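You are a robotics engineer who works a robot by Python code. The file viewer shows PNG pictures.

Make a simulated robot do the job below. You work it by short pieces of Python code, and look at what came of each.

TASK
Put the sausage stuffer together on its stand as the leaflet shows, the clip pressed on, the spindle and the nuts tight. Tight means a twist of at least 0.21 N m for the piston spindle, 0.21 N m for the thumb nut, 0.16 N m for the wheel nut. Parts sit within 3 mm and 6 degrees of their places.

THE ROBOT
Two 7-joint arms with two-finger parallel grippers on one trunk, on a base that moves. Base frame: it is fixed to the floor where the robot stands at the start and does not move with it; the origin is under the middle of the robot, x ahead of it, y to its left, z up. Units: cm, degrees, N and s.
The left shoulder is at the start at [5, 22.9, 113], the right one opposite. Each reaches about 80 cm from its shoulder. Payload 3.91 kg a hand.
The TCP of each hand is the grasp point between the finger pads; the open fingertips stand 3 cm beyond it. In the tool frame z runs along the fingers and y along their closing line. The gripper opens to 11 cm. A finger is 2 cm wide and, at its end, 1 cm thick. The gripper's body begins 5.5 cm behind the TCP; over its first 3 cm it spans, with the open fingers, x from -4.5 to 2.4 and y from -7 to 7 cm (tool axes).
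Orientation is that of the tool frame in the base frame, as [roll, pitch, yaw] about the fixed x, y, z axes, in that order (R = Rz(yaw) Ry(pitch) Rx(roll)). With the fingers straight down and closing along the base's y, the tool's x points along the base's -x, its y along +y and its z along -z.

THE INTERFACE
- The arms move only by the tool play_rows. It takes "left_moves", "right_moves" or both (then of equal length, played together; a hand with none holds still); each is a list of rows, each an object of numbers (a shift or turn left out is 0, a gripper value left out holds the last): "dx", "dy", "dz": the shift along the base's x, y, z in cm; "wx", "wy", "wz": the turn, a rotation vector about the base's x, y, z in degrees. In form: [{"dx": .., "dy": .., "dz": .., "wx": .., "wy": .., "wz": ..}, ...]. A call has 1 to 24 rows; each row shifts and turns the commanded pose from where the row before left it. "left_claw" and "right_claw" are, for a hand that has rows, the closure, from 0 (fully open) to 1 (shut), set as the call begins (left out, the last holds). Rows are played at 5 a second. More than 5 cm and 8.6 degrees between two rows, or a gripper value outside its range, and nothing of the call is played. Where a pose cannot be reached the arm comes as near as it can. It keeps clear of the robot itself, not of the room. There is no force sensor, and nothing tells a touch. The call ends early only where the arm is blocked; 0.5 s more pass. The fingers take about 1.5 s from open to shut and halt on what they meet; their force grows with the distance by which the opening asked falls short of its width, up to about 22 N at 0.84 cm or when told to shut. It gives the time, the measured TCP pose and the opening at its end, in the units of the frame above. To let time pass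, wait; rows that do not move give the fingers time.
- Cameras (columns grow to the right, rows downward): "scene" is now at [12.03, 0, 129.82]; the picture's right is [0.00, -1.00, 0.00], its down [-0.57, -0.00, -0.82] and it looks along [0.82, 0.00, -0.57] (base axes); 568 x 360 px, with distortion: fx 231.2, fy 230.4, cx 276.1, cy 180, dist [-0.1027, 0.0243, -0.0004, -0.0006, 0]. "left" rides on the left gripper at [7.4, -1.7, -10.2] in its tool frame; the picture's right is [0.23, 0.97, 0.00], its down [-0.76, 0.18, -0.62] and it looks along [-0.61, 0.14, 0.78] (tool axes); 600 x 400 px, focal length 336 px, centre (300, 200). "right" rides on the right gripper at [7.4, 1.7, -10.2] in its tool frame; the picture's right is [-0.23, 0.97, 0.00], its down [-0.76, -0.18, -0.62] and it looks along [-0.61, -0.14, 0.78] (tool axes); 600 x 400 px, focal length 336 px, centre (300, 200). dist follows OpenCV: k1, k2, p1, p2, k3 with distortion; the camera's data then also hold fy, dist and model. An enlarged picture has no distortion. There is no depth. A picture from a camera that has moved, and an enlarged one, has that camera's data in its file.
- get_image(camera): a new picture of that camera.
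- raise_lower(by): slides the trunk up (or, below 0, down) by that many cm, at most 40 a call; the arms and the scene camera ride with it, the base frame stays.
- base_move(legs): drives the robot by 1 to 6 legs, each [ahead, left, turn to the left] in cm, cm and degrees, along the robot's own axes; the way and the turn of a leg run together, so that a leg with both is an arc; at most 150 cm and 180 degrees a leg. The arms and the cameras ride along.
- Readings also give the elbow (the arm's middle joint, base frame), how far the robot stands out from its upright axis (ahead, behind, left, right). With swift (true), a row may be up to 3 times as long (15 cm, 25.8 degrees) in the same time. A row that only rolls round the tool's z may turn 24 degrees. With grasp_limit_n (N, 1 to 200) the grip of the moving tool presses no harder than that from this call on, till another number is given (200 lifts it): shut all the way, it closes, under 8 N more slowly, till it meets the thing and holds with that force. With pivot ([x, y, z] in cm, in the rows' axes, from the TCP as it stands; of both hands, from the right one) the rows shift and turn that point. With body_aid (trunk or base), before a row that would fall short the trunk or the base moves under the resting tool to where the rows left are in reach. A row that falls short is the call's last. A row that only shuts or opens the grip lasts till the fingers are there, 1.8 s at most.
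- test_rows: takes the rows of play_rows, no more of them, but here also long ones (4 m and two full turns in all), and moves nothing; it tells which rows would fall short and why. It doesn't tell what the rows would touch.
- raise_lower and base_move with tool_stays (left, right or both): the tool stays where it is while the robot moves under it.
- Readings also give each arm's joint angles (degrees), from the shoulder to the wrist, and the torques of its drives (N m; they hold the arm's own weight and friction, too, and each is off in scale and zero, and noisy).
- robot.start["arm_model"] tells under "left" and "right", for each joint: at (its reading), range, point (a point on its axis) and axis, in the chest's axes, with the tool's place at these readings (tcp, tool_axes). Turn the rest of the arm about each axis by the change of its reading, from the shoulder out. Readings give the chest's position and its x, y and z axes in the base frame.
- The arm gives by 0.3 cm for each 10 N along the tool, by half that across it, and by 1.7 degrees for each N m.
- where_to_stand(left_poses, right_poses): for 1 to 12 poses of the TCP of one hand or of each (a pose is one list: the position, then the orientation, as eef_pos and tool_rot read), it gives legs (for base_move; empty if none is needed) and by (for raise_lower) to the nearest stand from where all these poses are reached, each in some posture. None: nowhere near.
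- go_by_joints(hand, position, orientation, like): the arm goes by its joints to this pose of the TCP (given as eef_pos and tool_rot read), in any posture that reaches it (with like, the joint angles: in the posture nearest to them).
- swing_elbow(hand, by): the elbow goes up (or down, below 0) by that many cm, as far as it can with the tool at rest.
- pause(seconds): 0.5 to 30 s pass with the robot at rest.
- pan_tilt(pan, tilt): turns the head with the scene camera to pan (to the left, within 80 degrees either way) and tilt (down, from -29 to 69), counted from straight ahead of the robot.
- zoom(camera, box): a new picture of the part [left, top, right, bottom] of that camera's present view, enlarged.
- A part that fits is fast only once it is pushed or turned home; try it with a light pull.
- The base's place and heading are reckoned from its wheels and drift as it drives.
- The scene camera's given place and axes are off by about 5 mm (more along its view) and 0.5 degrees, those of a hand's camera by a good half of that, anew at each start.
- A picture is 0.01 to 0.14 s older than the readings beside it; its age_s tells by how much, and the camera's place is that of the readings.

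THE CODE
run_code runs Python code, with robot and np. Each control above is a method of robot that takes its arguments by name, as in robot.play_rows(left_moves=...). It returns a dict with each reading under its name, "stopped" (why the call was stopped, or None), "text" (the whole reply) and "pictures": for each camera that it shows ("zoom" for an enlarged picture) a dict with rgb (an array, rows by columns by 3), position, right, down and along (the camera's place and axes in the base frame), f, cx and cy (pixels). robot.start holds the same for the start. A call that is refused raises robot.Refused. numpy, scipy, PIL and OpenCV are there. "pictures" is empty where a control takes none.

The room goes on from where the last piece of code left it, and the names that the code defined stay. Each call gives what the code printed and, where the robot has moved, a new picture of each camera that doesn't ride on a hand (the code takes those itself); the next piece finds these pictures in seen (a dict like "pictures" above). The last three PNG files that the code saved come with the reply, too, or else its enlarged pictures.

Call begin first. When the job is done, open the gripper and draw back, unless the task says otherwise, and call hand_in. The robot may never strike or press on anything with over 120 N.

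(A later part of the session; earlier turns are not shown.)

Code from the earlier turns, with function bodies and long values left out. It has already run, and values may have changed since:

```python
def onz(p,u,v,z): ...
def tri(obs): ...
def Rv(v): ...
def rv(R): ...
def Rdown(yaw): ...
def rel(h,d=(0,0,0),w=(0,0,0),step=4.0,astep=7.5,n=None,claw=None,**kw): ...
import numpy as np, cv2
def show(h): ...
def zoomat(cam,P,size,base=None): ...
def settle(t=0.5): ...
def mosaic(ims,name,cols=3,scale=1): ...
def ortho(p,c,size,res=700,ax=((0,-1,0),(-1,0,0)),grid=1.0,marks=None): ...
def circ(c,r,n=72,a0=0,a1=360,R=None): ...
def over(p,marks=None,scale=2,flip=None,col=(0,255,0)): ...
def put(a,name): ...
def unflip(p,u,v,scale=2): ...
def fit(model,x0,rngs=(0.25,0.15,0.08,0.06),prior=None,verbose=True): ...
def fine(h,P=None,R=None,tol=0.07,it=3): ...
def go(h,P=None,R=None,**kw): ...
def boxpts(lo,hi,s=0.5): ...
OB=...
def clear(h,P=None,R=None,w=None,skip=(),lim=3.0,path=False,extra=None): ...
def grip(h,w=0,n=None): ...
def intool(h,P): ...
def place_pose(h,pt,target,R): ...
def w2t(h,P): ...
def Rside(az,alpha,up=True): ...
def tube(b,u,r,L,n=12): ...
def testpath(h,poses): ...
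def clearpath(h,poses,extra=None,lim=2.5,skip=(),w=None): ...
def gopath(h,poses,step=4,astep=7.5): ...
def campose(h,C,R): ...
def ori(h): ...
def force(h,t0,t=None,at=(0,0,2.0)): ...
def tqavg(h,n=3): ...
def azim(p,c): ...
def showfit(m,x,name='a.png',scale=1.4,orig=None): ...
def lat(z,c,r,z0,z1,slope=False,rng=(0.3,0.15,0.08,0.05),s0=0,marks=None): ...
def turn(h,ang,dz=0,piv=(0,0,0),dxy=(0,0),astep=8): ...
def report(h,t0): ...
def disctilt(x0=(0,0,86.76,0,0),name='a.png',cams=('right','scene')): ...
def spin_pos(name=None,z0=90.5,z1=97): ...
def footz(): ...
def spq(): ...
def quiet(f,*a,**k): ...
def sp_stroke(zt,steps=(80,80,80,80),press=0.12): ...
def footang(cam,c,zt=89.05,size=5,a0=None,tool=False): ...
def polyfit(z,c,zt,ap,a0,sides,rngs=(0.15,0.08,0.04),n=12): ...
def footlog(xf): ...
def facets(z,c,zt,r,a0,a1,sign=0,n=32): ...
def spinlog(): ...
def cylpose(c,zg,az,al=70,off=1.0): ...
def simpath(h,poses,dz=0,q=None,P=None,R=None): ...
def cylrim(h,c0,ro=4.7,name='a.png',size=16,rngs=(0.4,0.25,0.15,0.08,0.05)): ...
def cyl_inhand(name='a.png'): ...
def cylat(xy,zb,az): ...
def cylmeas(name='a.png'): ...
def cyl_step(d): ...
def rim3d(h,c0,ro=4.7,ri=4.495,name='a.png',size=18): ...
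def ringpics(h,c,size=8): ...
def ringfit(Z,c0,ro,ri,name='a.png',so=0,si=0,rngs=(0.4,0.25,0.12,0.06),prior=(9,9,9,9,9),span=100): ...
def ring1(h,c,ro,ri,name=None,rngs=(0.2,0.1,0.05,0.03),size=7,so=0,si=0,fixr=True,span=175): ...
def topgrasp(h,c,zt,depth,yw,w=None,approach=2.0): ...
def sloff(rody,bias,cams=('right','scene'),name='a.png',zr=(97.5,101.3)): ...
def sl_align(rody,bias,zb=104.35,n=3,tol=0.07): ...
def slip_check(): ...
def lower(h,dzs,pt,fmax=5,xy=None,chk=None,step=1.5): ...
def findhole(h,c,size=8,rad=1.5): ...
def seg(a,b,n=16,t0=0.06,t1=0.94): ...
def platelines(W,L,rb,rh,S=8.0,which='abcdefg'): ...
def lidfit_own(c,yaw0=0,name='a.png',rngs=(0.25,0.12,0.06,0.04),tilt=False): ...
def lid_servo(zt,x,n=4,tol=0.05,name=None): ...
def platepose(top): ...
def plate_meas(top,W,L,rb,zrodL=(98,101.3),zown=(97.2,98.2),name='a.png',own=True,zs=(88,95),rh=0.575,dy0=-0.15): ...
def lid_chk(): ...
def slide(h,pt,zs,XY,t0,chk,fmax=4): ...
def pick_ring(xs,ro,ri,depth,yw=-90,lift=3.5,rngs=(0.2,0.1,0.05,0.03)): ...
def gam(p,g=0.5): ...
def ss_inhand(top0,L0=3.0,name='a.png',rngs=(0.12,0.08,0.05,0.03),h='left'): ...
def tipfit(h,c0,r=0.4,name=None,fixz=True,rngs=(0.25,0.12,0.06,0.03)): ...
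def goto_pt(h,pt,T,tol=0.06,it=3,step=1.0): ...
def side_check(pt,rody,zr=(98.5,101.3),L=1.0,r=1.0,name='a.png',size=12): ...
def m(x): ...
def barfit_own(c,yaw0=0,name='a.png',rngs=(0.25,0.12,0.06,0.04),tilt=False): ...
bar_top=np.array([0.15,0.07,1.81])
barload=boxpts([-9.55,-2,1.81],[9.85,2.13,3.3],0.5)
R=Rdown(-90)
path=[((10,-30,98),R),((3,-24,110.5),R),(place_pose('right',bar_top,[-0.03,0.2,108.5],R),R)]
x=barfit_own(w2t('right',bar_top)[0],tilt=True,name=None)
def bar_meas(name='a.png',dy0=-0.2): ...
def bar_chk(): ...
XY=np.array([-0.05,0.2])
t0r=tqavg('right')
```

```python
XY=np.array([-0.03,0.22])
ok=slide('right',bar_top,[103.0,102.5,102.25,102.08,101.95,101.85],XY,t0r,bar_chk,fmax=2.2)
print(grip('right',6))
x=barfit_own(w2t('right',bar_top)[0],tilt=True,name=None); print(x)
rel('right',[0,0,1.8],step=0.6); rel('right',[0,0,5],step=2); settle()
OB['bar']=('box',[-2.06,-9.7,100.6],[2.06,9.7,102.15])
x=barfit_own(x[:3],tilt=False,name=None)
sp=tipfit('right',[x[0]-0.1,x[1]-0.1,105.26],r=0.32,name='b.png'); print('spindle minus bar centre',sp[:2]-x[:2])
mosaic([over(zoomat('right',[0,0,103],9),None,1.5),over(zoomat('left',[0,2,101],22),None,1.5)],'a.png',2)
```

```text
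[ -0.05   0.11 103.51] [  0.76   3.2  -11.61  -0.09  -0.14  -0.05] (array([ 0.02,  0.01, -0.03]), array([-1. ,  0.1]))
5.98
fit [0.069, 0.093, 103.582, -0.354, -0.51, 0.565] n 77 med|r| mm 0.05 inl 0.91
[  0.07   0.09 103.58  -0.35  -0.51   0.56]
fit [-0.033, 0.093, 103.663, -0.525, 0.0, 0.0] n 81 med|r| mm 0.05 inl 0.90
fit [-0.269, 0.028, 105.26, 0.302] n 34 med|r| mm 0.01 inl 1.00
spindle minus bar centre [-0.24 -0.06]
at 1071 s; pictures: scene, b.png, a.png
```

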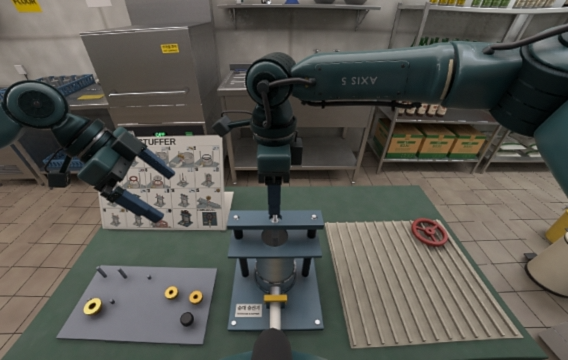

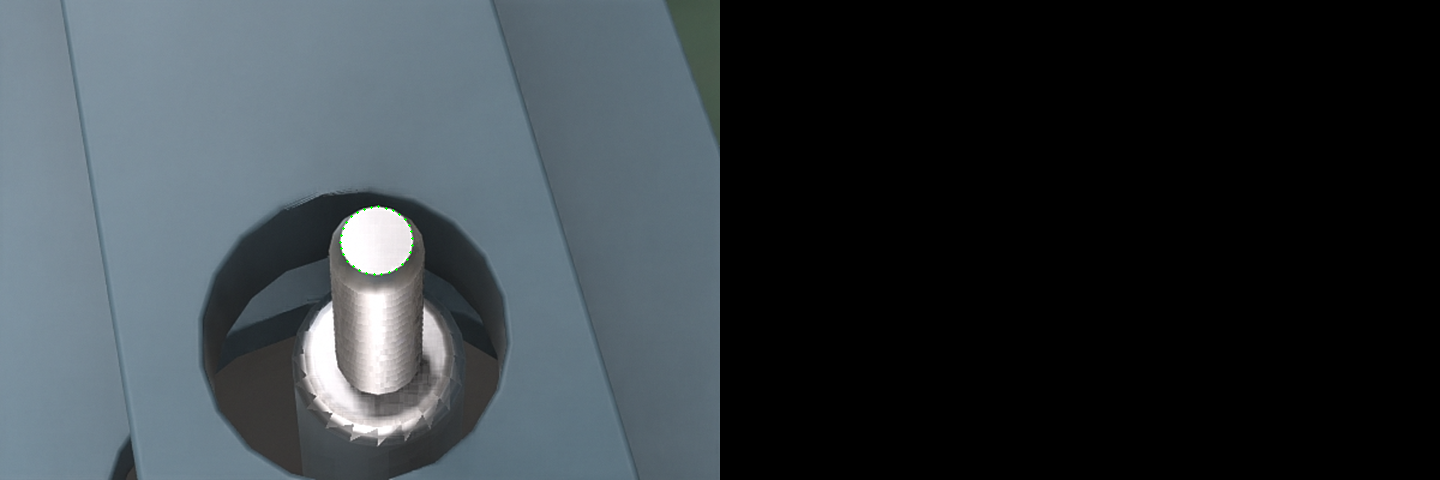

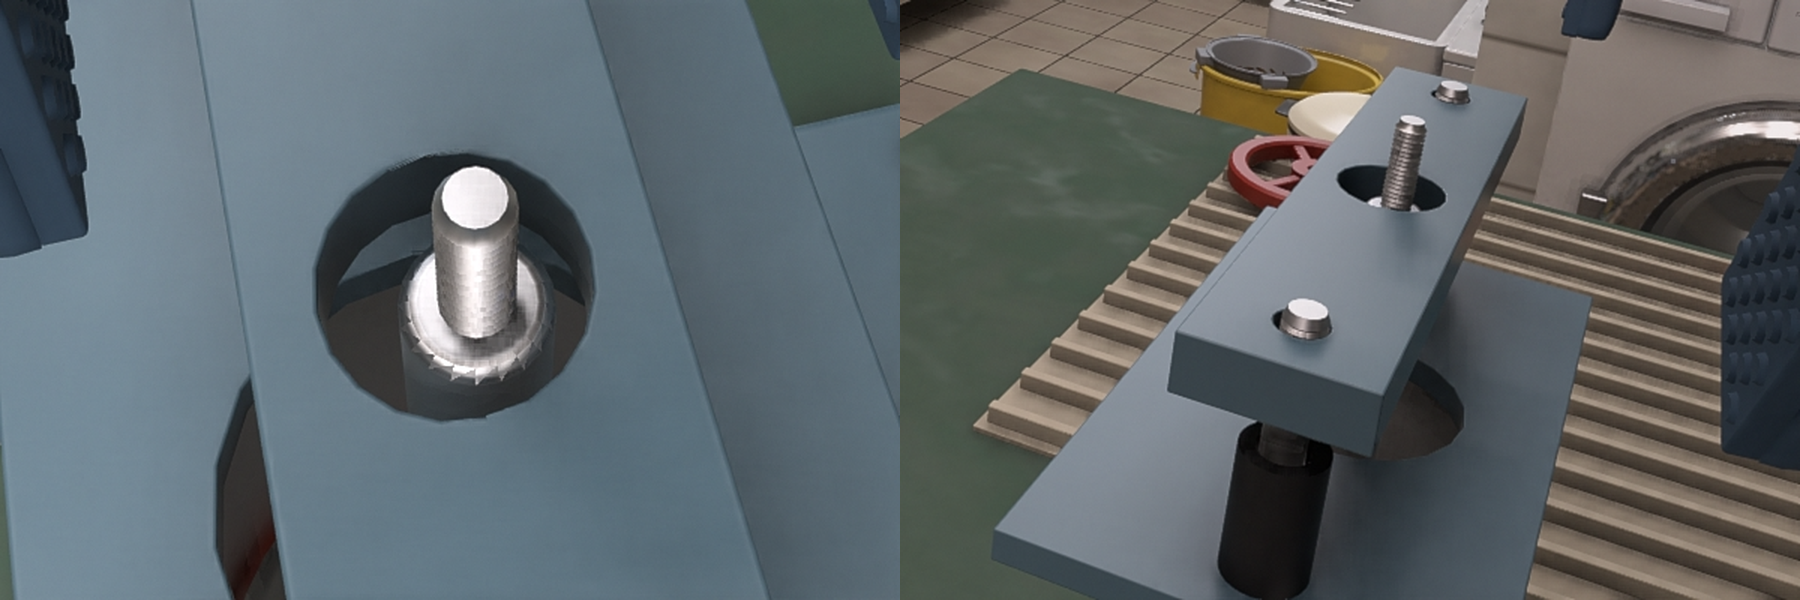

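```python
def hole_vs_tip(cam,s,zbar,c0,size=4.5):
    z=zoomat(cam,[c0[0],8*s+c0[1],103.7],size); a=azim(z,[0,8*s])
    m1=lambda x:[(z,circ([x[0],x[1],103.75],0.4,24,0,350),-1)]
    t=fit(m1,[c0[0],8*s+c0[1]],rngs=(0.25,0.12,0.06,0.03),verbose=False)
    v=ortho(z,[t[0],t[1],zbar],2.4,400,grid=0,marks=np.vstack([circ([t[0],t[1],zbar],0.578,36),circ([t[0],t[1],103.75],0.4,24)]))
    return t,v
ims=[]
for cam,c0 in(('scene',(-0.25,0)),('left',(-0.25,0.45))):
    for s in(1,-1):
        t,v=hole_vs_tip(cam,s,103.55,c0); ims.append(v); print(cam,s,t)
mosaic(ims,'a.png',2)
```

```text
scene 1 [0.01 8.06]
scene -1 [ 0.01 -8.08]
left 1 [-0.26  8.24]
left -1 [-0.23 -7.98]
at 1071 s; pictures: a.png
```

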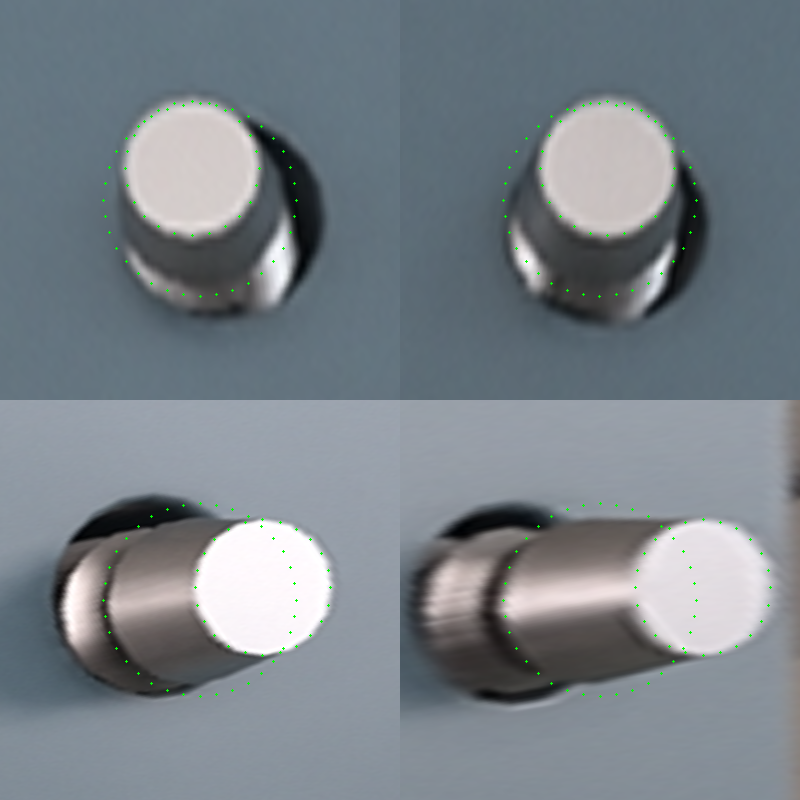

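```python
R=Rdown(-90); P=np.array([-0.0,0.09,103.6+1.8])-R[:,1]*0.07
go('right',P,R,step=1.5); fine('right',P,R,it=2); x=barfit_own([0.03,0.09,103.58],name=None); print(intool('right',x[:3]))
print(grip('right',0,8),grip('right',0,200))
x=barfit_own(x[:3],name=None); bar_top=intool('right',x[:3]); print(bar_top)
rel('right',[0,0,0.2],step=0.2); settle(); t0r=tqavg('right')
def bar_off(name='a.png'):
    out=[];ims=[]; zb0=w2t('right',bar_top)[0][2]-0.2
    T=[];D=[]
    for cam,c0 in(('scene',(0,0)),('left',(-0.25,0.15))):
        for s in(1,-1):
            z=zoomat(cam,[c0[0],8*s+c0[1],103.7],4.5); a=azim(z,[0,8*s])
            t=fit(lambda x:[(z,circ([x[0],x[1],103.75],0.4,24,0,350),-1)],[c0[0],8*s+c0[1]],rngs=(0.25,0.12,0.06,0.03),verbose=False)
            ims.append(ortho(z,[t[0],t[1],zb0],2.4,400,grid=0,marks=np.vstack([circ([t[0],t[1],zb0],0.578,36),circ([t[0],t[1],103.75],0.4,24)])))
    mosaic(ims,name,2)
print(w2t('right',bar_top)[0]); rel('right',[-0.08,0.11,0]); settle(); print(w2t('right',bar_top)[0],force('right',t0r).round(1))
bar_off()
```

```text
fit [0.023, 0.083, 103.517, -0.358, -0.0, -0.0] n 77 med|r| mm 0.04 inl 0.91
[0.02 0.1  1.85]
4.18 4.21
fit [0.018, 0.078, 103.524, -0.343, -0.0, -0.0] n 77 med|r| mm 0.06 inl 0.91
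[0.02 0.09 1.85]
[ -0.04  -0.02 103.59]
[ -0.11   0.19 103.64] [-0.5 -0.6  0.2  0.1  0.  -0. ]
at 1081 s; pictures: scene, a.png
```

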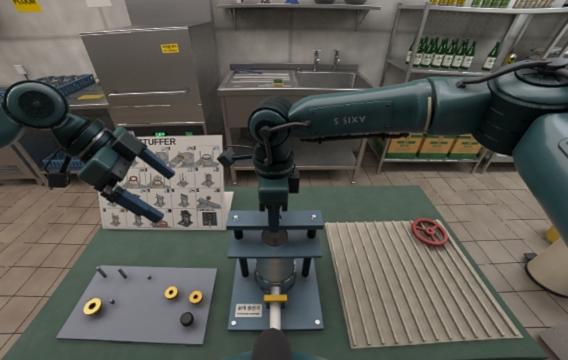

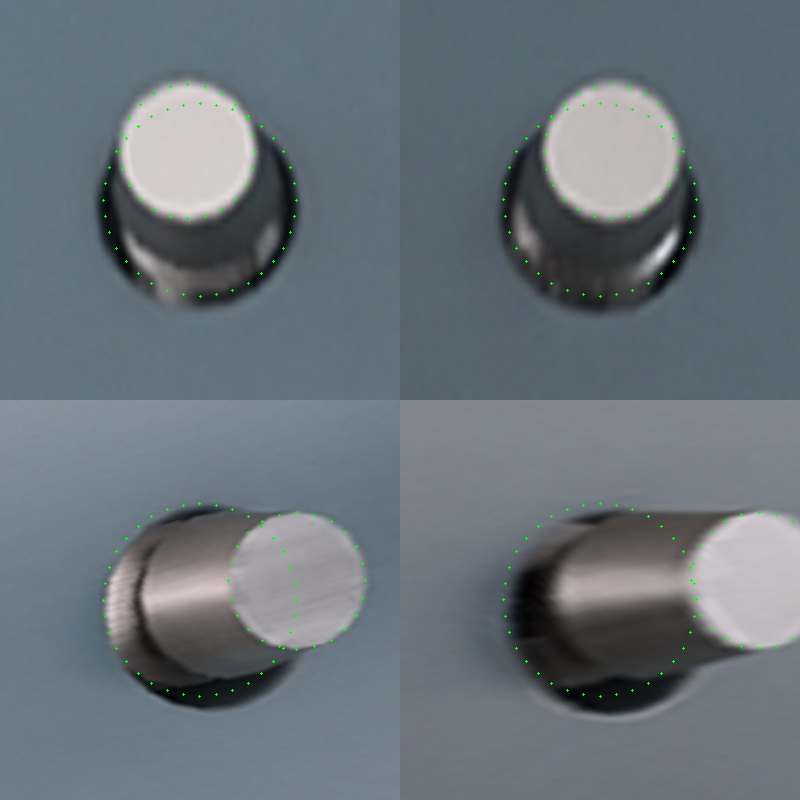

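```python
XY=np.array([-0.05,0.19])
for k in range(8):
    C=w2t('right',bar_top)[0]; c=np.clip((XY-C[:2])*0.8,-0.12,0.12)
    rel('right',[c[0],c[1],-0.22],step=0.25); settle(); F=force('right',t0r); C=w2t('right',bar_top)[0]; print(C,F.round(1))
    if F[2]<-2.5:
        rel('right',[0,0,0.3]); settle(); print('   up',w2t('right',bar_top)[0])
    if C[2]<103.2: break
bar_off()
```

```text
[  0.02   0.34 103.59] [-0.6 -0.8  0.2  0.2 -0.1  0. ]
[  0.05   0.18 103.38] [-0.4 -0.   0.2 -0.  -0.1 -0. ]
[ -0.16   0.29 103.17] [-1.6  0.3 -0.5  0.  -0.  -0.1]
at 1085 s; pictures: scene, a.png
```

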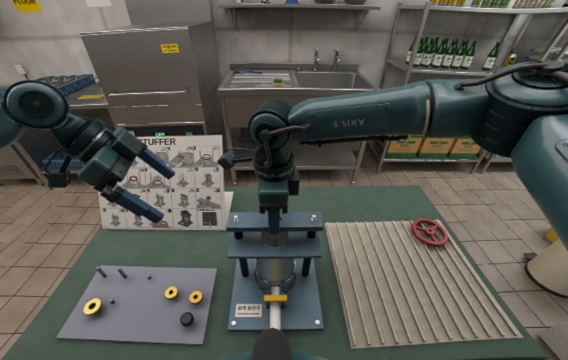

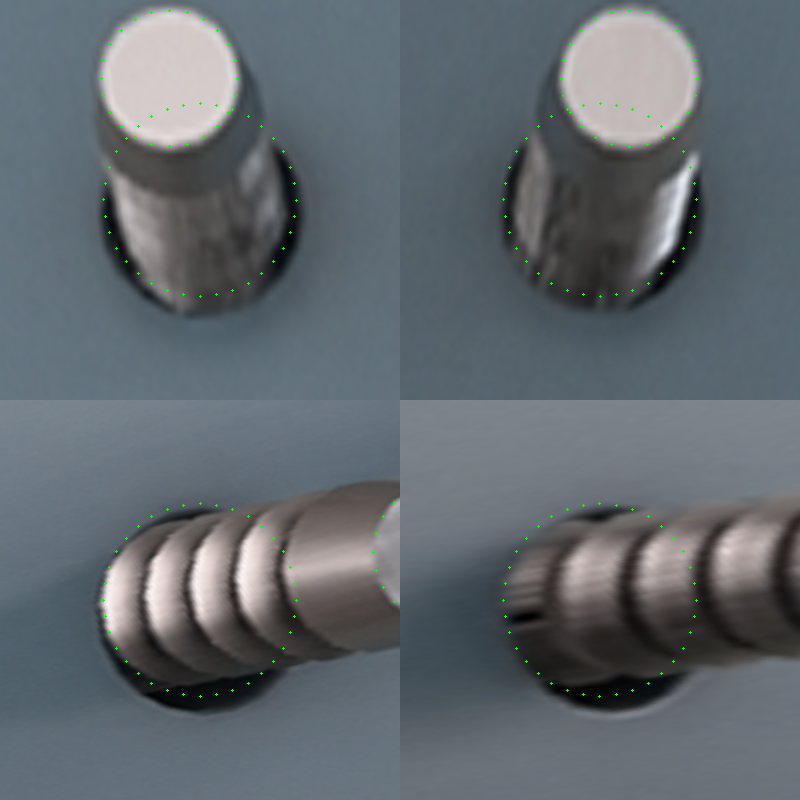

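```python
XY=np.array([-0.02,0.2])
ok=slide('right',bar_top,[102.8,102.45,102.25,102.08,101.95,101.85],XY,t0r,bar_chk,fmax=2.5)
mosaic([over(zoomat(c,[0,0,101],26),None,1.5) for c in('scene','left')],'a.png',2)
```

```text
[  0.04   0.13 102.76] [-0.68 -0.57 -0.45  0.16 -0.24  0.02] (array([ 0.  , -0.  , -0.01]), array([-0.2,  0.2]))
[ -0.02   0.2  102.44] [-0.76 -0.72 -0.04  0.16 -0.17 -0.02] (array([ 0.01, -0.  , -0.02]), array([ 0.1, -0.5]))
[ -0.04   0.19 102.19] [-0.31 -0.16 -0.17  0.01 -0.06  0.03] (array([ 0.01, -0.01, -0.02]), array([-0.2,  0.2]))
[  0.     0.23 102.06] [-0.94 -1.08 -1.1   0.12 -0.16  0.01] (array([ 0.01, -0.01, -0.02]), array([ 0.4, -0.9]))
[ -0.08   0.18 102.13] [-0.54 -2.51 -5.11  0.06 -0.05  0.02] (array([ 0.01, -0.01, -0.01]), array([ 0.3, -0.6]))
at 1091 s; pictures: scene, a.png
```

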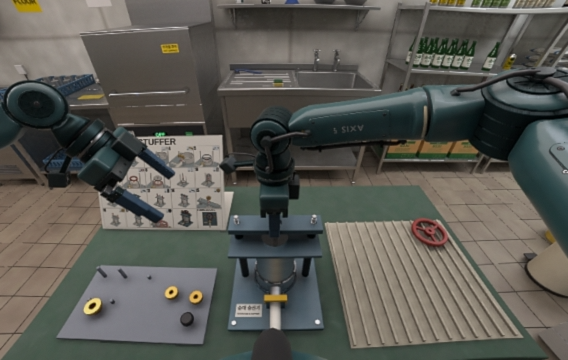

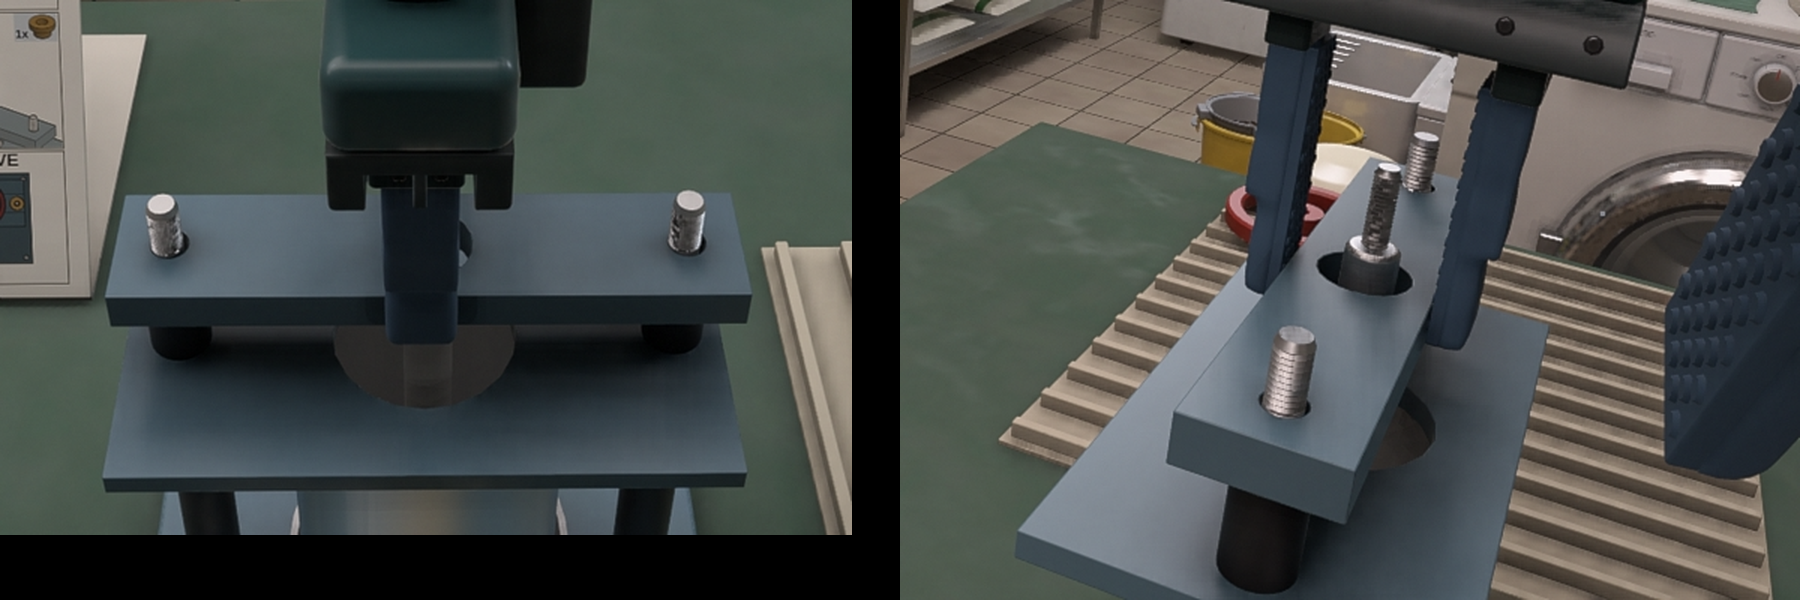

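```python
rel('right',[0,0,0.12]); print(grip('right',6))
rel('right',[0,0,1.8],step=0.6); rel('right',[0,0,2.6],step=2); settle()
def spindle_off(name='a.png'):
    x=barfit_own([0,0.2,102.1],tilt=False,name=None)
    z=zoomat('right',[0,0.1,103.8],7); 
    sp=fit(lambda y:[(z,circ([y[0],y[1],x[2]+3.16],y[2],30,0,350),-1)],[-0.2,0.05,0.3],rngs=(0.25,0.12,0.06,0.03),prior=[9,9,0.05])
    put(over(z,[circ([sp[0],sp[1],x[2]+3.16],sp[2],24),circ(x[:3],1.355,40),circ([sp[0],sp[1],x[2]],0.79,24)],1.6),name)
    print('spindle minus bar centre',sp[:2]-x[:2]); return x,sp
x,sp=spindle_off()
```

```text
5.98
fit [-0.069, 0.06, 102.118, -0.364, 0.0, -0.0] n 81 med|r| mm 0.07 inl 0.96
fit [-0.183, 0.049, 0.299] n 33 med|r| mm 0.01 inl 1.00
spindle minus bar centre [-0.11 -0.01]
at 1095 s; pictures: scene, a.png
```

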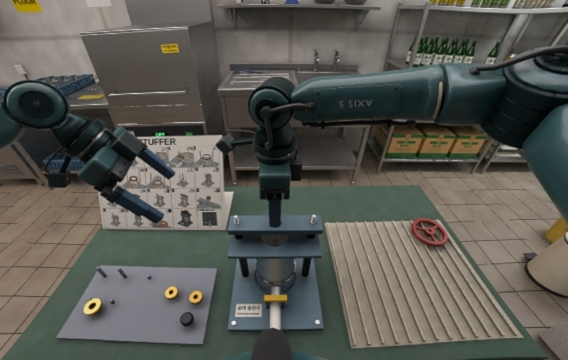

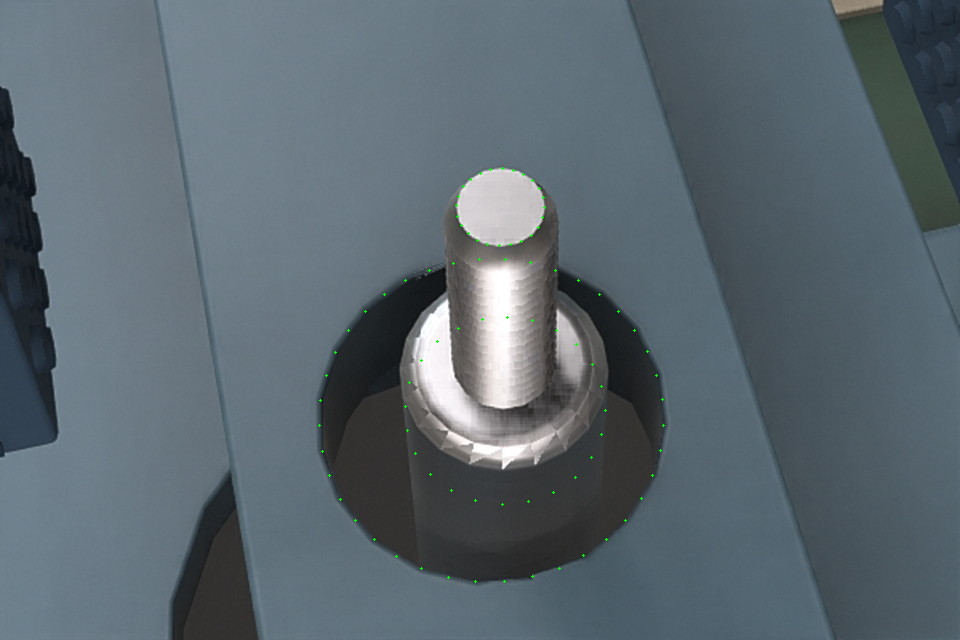

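```python
go('right',(0,0,112),Rdown(-90)); go('right',(-3,-22,111),Rdown(-90))
Ro=Rside(74,86); Po=campose('right',[-10,-28,115.5],Ro); print(clear('right',Po,Ro,path=True)); go('right',Po,Ro); show('right')
R=Rdown(-90); path=[((-4,30,108),R),((-10.7,47,92),R)]
print(clearpath('left',path),testpath('left',path)); gopath('left',path); grip('left',6.5); show('left')
zb1=zoomat('left',[-10.7,44.2,82.6],10)
zb2=zoomat('right',[-10.7,44.2,82.6],10)
mosaic([over(zb1,[circ([-10.8,44.2,83.4],2,30)],1.5),over(zb2,None,1.5)],'a.png',2)
```

```text
{}
right P [ -9.05 -18.41 107.27] rot(vs down) [ 77.56  58.55 -82.91] w 5.98 j [  74.1   86.1 -104.   124.6    9.1   36.4 -125.9] tq [ 6.71  2.54  5.96  0.32  0.2   0.55 -0.05] elbow [-35.8  -53.68 121.18] chest [-44.12   0.23 122.72]
{} every row is in reach
left P [-10.73  47.07  91.81] rot(vs down) [ -0.33  -0.02 -89.9 ] w 6.54 j [  78.    90.9 -100.7  107.8   83.1  -68.6  -71.5] tq [5.93 1.72 5.1  0.43 0.02 0.08 0.05] elbow [-37.53  53.66 121.85] chest [-44.12   0.23 122.72]
at 1106 s; pictures: scene, a.png
```

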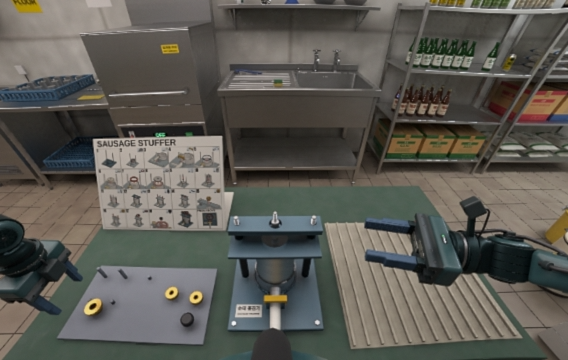

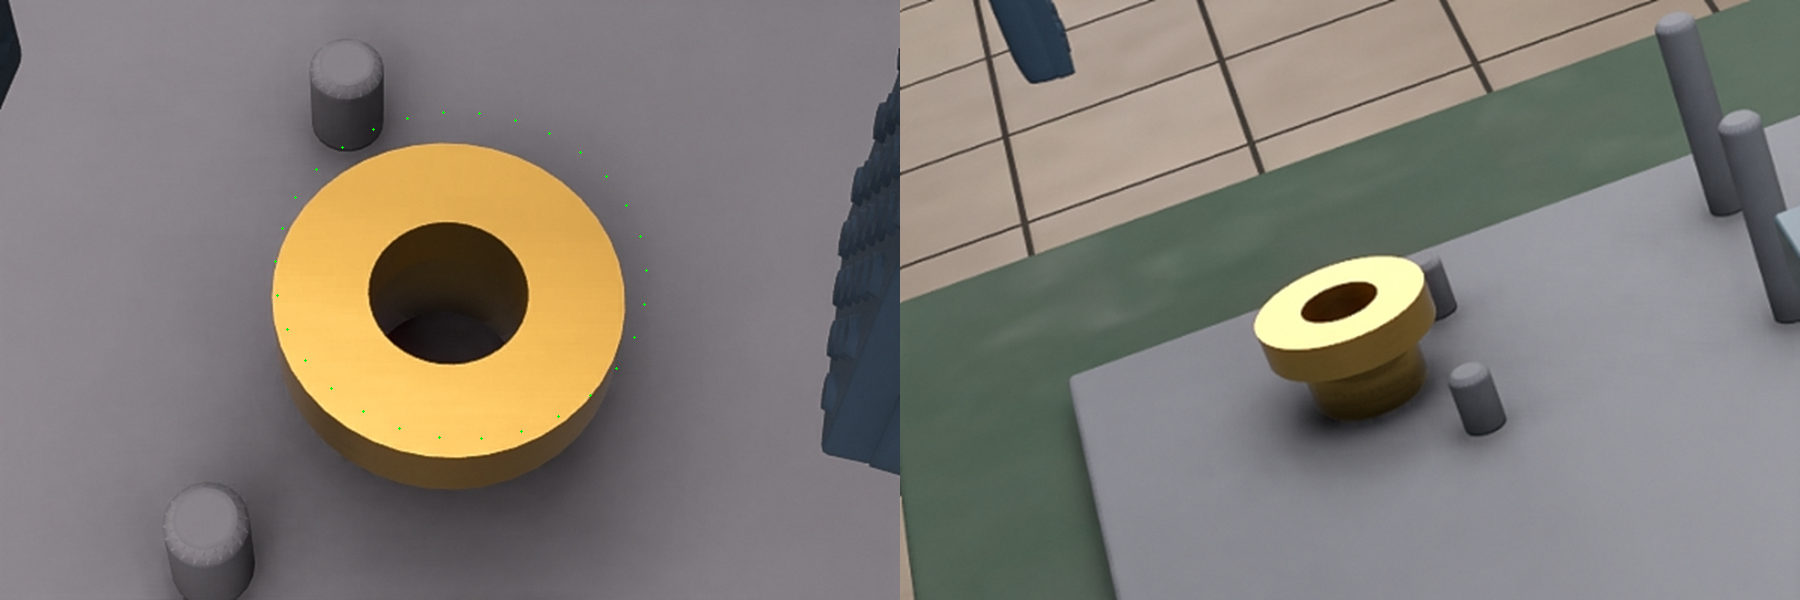

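```python
go('left',(-10.7,42.5,89),R); zb3=zoomat('left',[-10.7,44.3,82.6],10)
c=np.array(tri([unflip(zb1,448,293,1.5),(zb2,(1339-900)/1.5,302/1.5)])[0]); print(c)
c=onz(*unflip(zb1,448,293,1.5),83.15); print(c)
def m(x):
    out=[]
    for z in(zb1,zb3):
        a=azim(z,x[:2]); out+=[(z,circ(x[:3],x[3],48,0,355),-1),(z,circ(x[:3],x[4],30,0,350),1),(z,circ(x[:3]-[0,0,x[5]],x[3],20,a-50,a+50))]
    return out
x=fit(m,np.r_[c,1.9,0.87,0.8],rngs=(0.3,0.15,0.08,0.04)); showfit(m,x,'a.png',1.4); xbu=x
```

```text
[-10.8   44.15  82.67]
[-10.71  44.42  83.15]
fit [-10.769, 44.714, 83.715, 1.854, 0.84, -0.001] n 162 med|r| mm 0.04 inl 0.88
at 1107 s; pictures: scene, a.png
```

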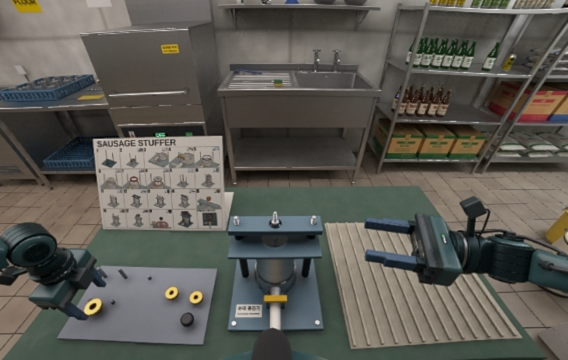

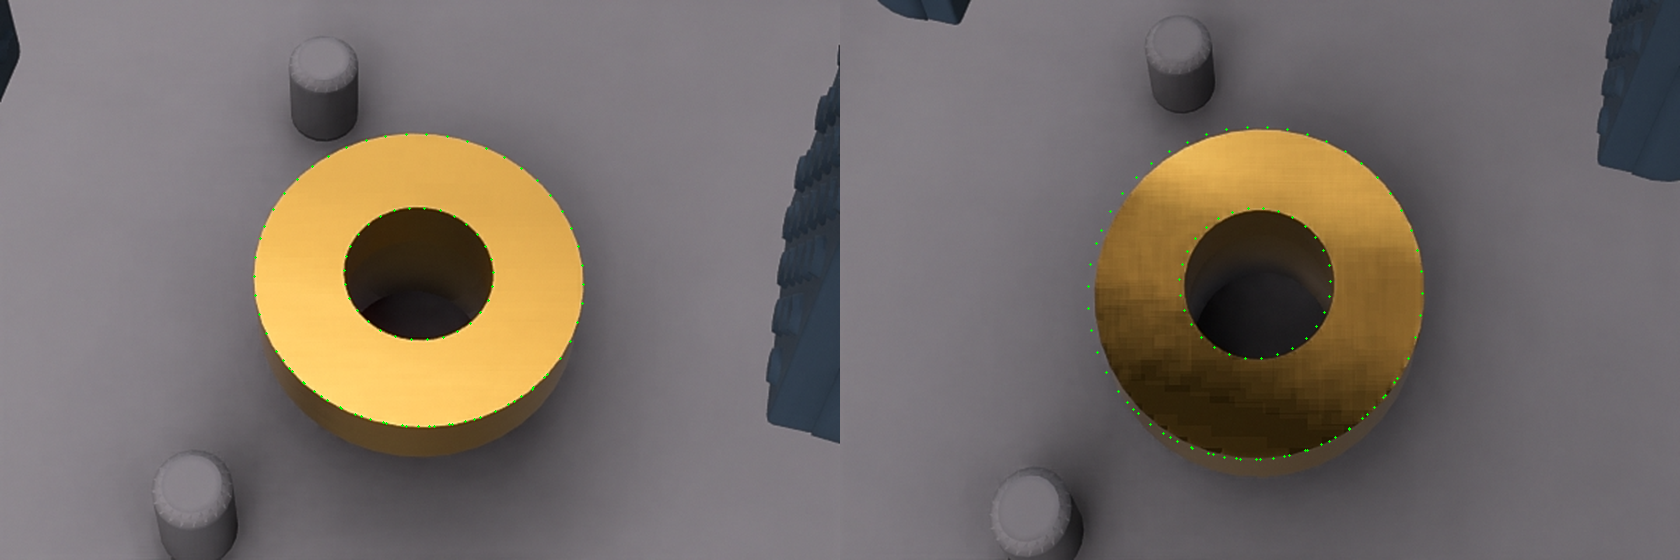

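```python
def bushfit(c0,name='a.png',rngs=(0.2,0.1,0.05,0.03),ro=1.9,z=None,tool=False):
    z=z or zoomat('left',np.array(c0)-[0,0,0.5],9); g=gam(z,0.6); a=azim(z,c0[:2])
    m=lambda x:[(g,circ(x[:3],ro,40,a+110,a+250)),(g,circ(x[:3],ro,16,a-45,a+45)),(g,circ(x[:3],x[3],30,0,350),1),(g,circ(x[:3]-[0,0,x[4]],ro,20,a-45,a+45)),(g,circ(x[:3]-[0,0,x[5]],x[3],10,a+150,a+210))]
    x=fit(m,np.r_[c0,0.86,0.8,2.25],rngs=rngs,prior=[9,9,9,0.3,0.3,0.3])
    if name: showfit(m,x,name,1.4)
    return x
x=bushfit([-10.71,44.42,83.15],z=zb1,rngs=(0.1,0.06,0.04),name='b.png')
P,R=topgrasp('left',x,x[2],1.0,-90); print(clear('left',P,R,5.5,skip=('bush',)))
grip('left',5.6); go('left',P+[0,0,2],R); fine('left',P+[0,0,2],R,it=1)
x=bushfit(x[:3]); print(intool('left',x[:3]))
```

```text
fit [-10.724, 44.468, 83.271, 0.859, 0.773, 2.227] n 113 med|r| mm 0.01 inl 1.00
{'fingers-table': 2.22, 'fingers-tray': 1.42, 'fingers-peg': 2.23, 'fingers-peg4': 1.42}
fit [-10.695, 44.522, 83.195, 0.86, 0.768, 2.023] n 119 med|r| mm 0.02 inl 1.00
[0.13 0.1  4.05]
at 1111 s; pictures: scene, b.png, a.png
```

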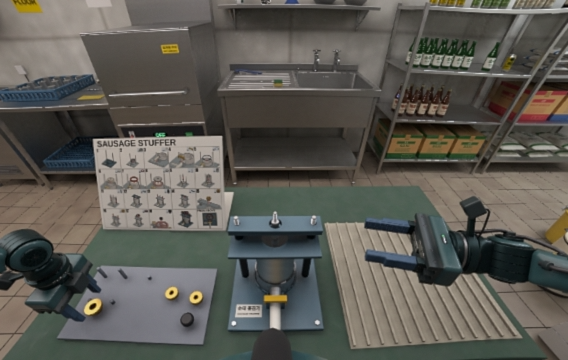

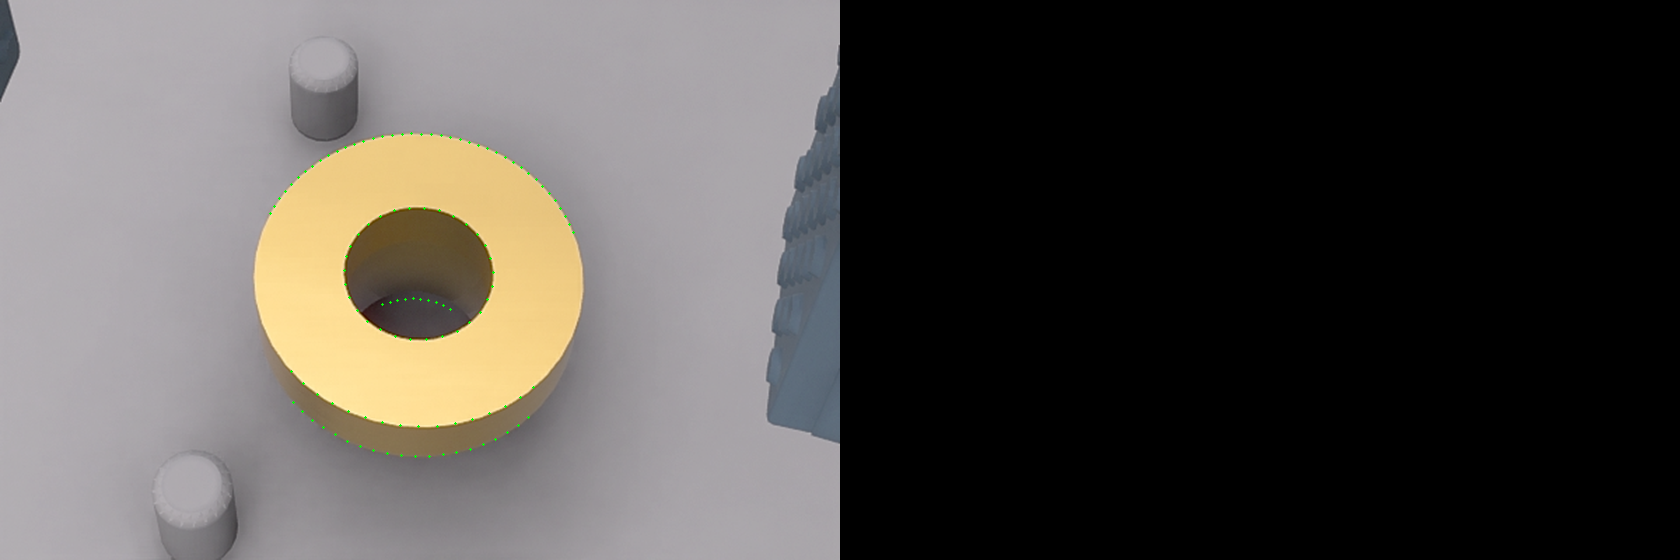

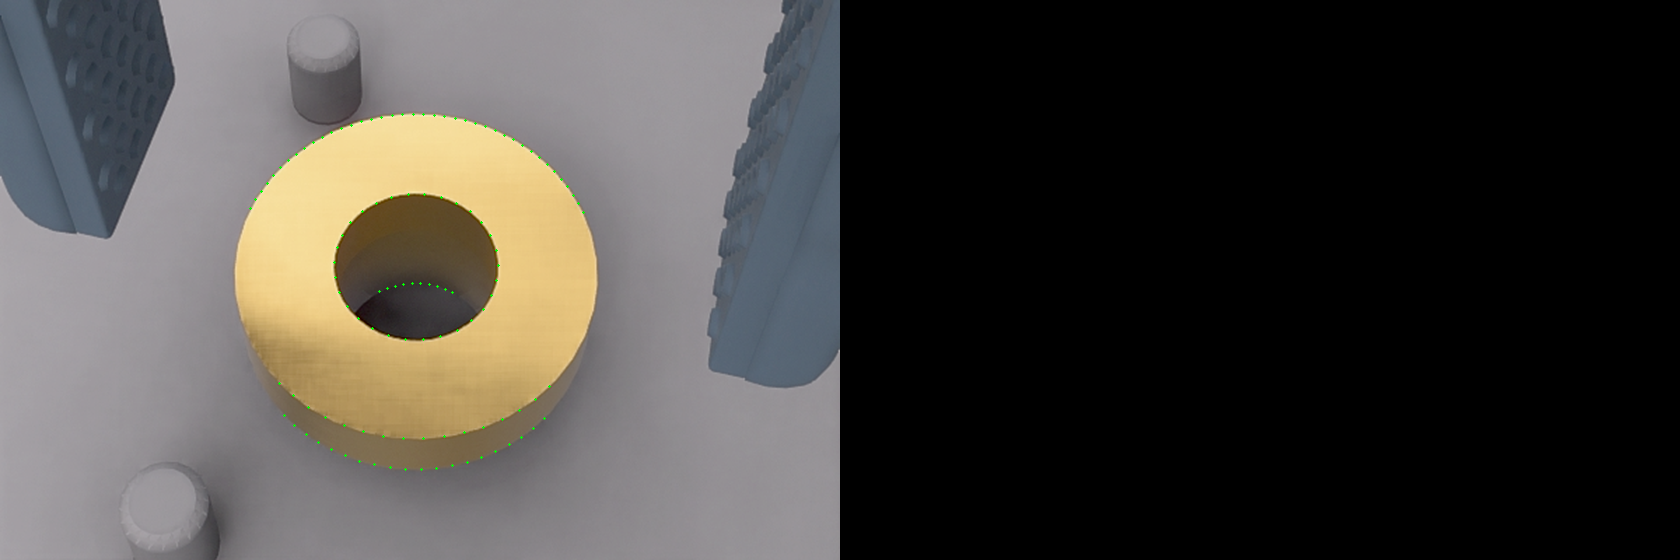

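```python
P,R=topgrasp('left',x,x[2],0.72,-90); P=P+R[:,1]*0.06
go('left',P,R,step=1); fine('left',P,R,it=2)
x=bushfit(x[:3],name=None); print(intool('left',x[:3]))
print(grip('left',0,10),grip('left',0,200))
x=bushfit(x[:3],name=None,rngs=(0.12,0.06,0.03)); bu_top=intool('left',x[:3]); print(bu_top)
rel('left',[0,0,3],step=1); rel('left',[0,0,5]); settle()
x=bushfit(w2t('left',bu_top)[0],rngs=(0.12,0.06,0.03)); bu_top=intool('left',x[:3]); print(bu_top)
bu_bot=bu_top+[0,0,2.3]; OB.pop('bush'); buload=tube(bu_top,[0,0,1],1.9,2.3,24)
Pt=place_pose('left',bu_bot,[-0.3,0.2,109.8],R)
path=[((-6,30,106),R),((-3,16,114.5),R),(Pt,R)]
print(clearpath('left',path,extra=buload),testpath('left',path)); gopath('left',path); show('left')
put(over(zoomat('left',[0,0,104.5],10),[circ([-0.3,0.2,105.26],0.3,16),circ([-0.2,0.2,102.1],1.355,30)],1.6),'b.png')
```

```text
fit [-10.682, 44.541, 83.127, 0.863, 0.79, 2.052] n 120 med|r| mm 0.02 inl 1.00
[-0.04 -0.04  2.3 ]
3.78 3.7
fit [-10.643, 44.479, 83.126, 0.861, 0.784, 2.674] n 113 med|r| mm 0.02 inl 1.00
[-0.05 -0.01  2.3 ]
fit [-10.939, 44.474, 91.243, 0.863, 0.774, 2.043] n 122 med|r| mm 0.01 inl 1.00
[-0.05 -0.01  2.3 ]
{} every row is in reach
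left P [  0.02   0.14 113.78] rot(vs down) [  0.04   0.03 -90.15] w 3.7 j [ 99.2  13.8 -83.8  88.8  98.9 -98.6 -13.9] tq [14.77  0.27  5.88 -0.64  0.04  0.06  0.05] elbow [ -9.02  28.42 127.98] chest [-44.17   0.14 122.86]
at 1123 s; pictures: scene, a.png, b.png
```

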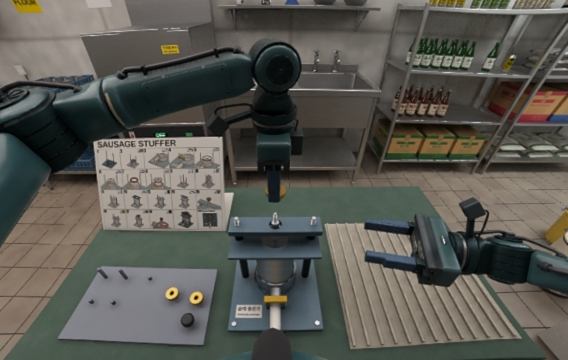

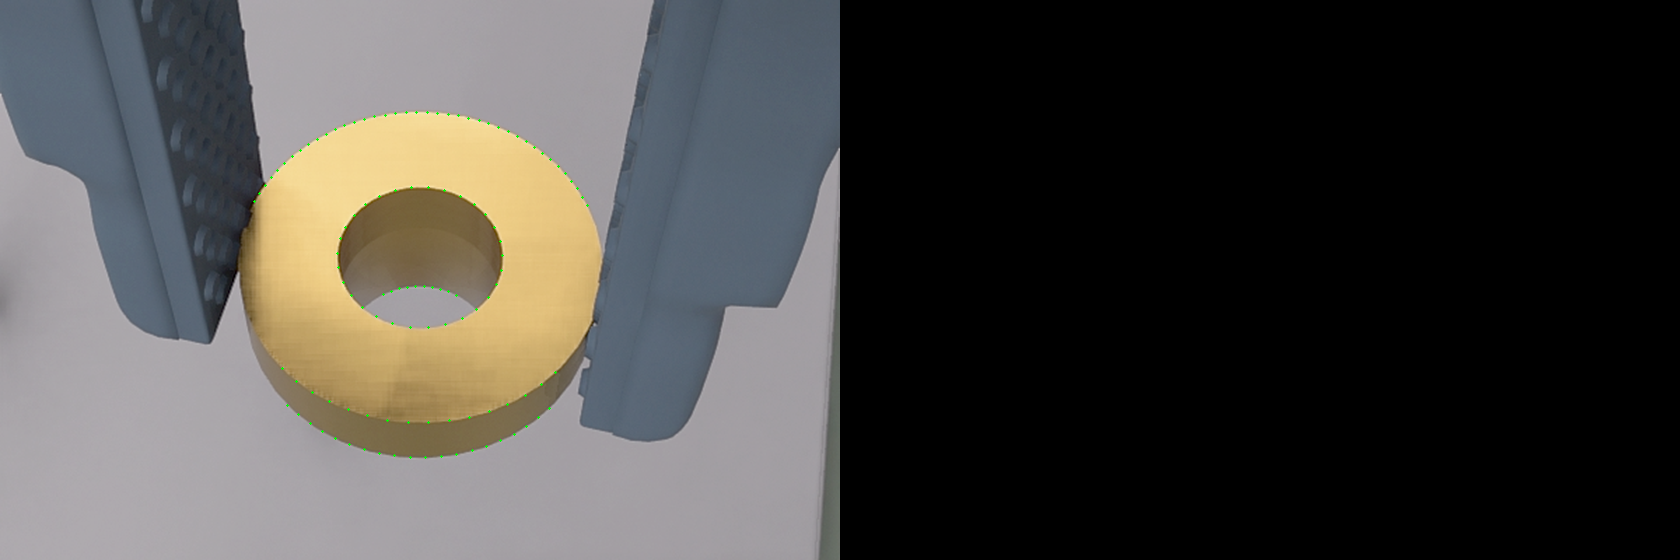

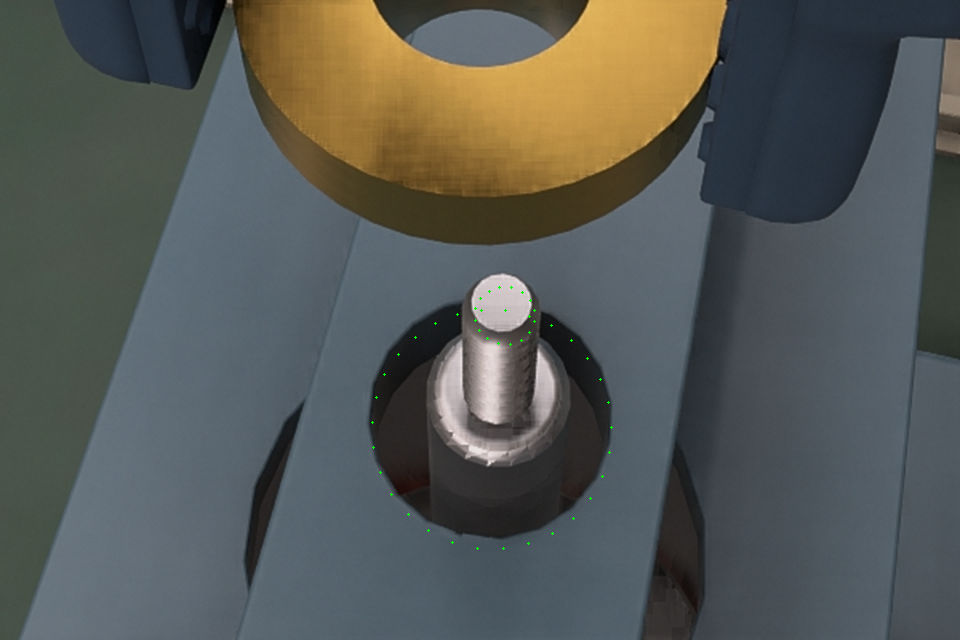

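```python
z=zoomat('left',[0,0,103.5],7)
m=lambda x:[(z,circ(x[:3],1.355,40,azim(z,[0,0])-140,azim(z,[0,0])+140),1),(z,circ([x[3],x[4],x[2]+3.16],0.3,24,0,350),-1)]
x=fit(m,[-0.15,0.08,102.1,-0.25,0.05],rngs=(0.2,0.1,0.05,0.03)); showfit(m,x,'a.png',1.3); xh=x
goto_pt('left',bu_bot,[x[3]*0.7+x[0]*0.3,x[4]*0.7+x[1]*0.3,105.8],it=2)
goto_pt('left',bu_bot,[x[3]*0.7+x[0]*0.3,x[4]*0.7+x[1]*0.3,103.5],it=3,step=0.6)
B=w2t('left',bu_bot)[0]
z=zoomat('right',[0,0,103.3],9); mk=[]
a=lat(z,B[:2],1.29,B[2]+0.35,B[2]+1.1,marks=mk); b=lat(z,(-0.15,0),0.79,102.25,102.7,marks=mk); print(a,b,a[1]-b[1])
mosaic([over(z,mk,1.4),over(zoomat('left',[0,0,104.5],8),None,1.4)],'b.png',2)
```

```text
fit [-0.169, 0.163, 102.352, -0.258, 0.183] n 64 med|r| mm 0.04 inl 1.00
at [ -0.31   0.25 105.88] target [ -0.23   0.18 105.8 ]
at [ -0.23   0.24 103.33] target [ -0.23   0.18 103.5 ]
(array([-0.95,  0.33]), 0.25041882304485646, 0.0, 1.308216424322349, 0.6875) (array([-0.94,  0.33]), 0.2745750762486793, 0.0, 0.8005805490839315, 0.9791666666666666) -0.02415625320382281
at 1129 s; pictures: scene, a.png, b.png
```

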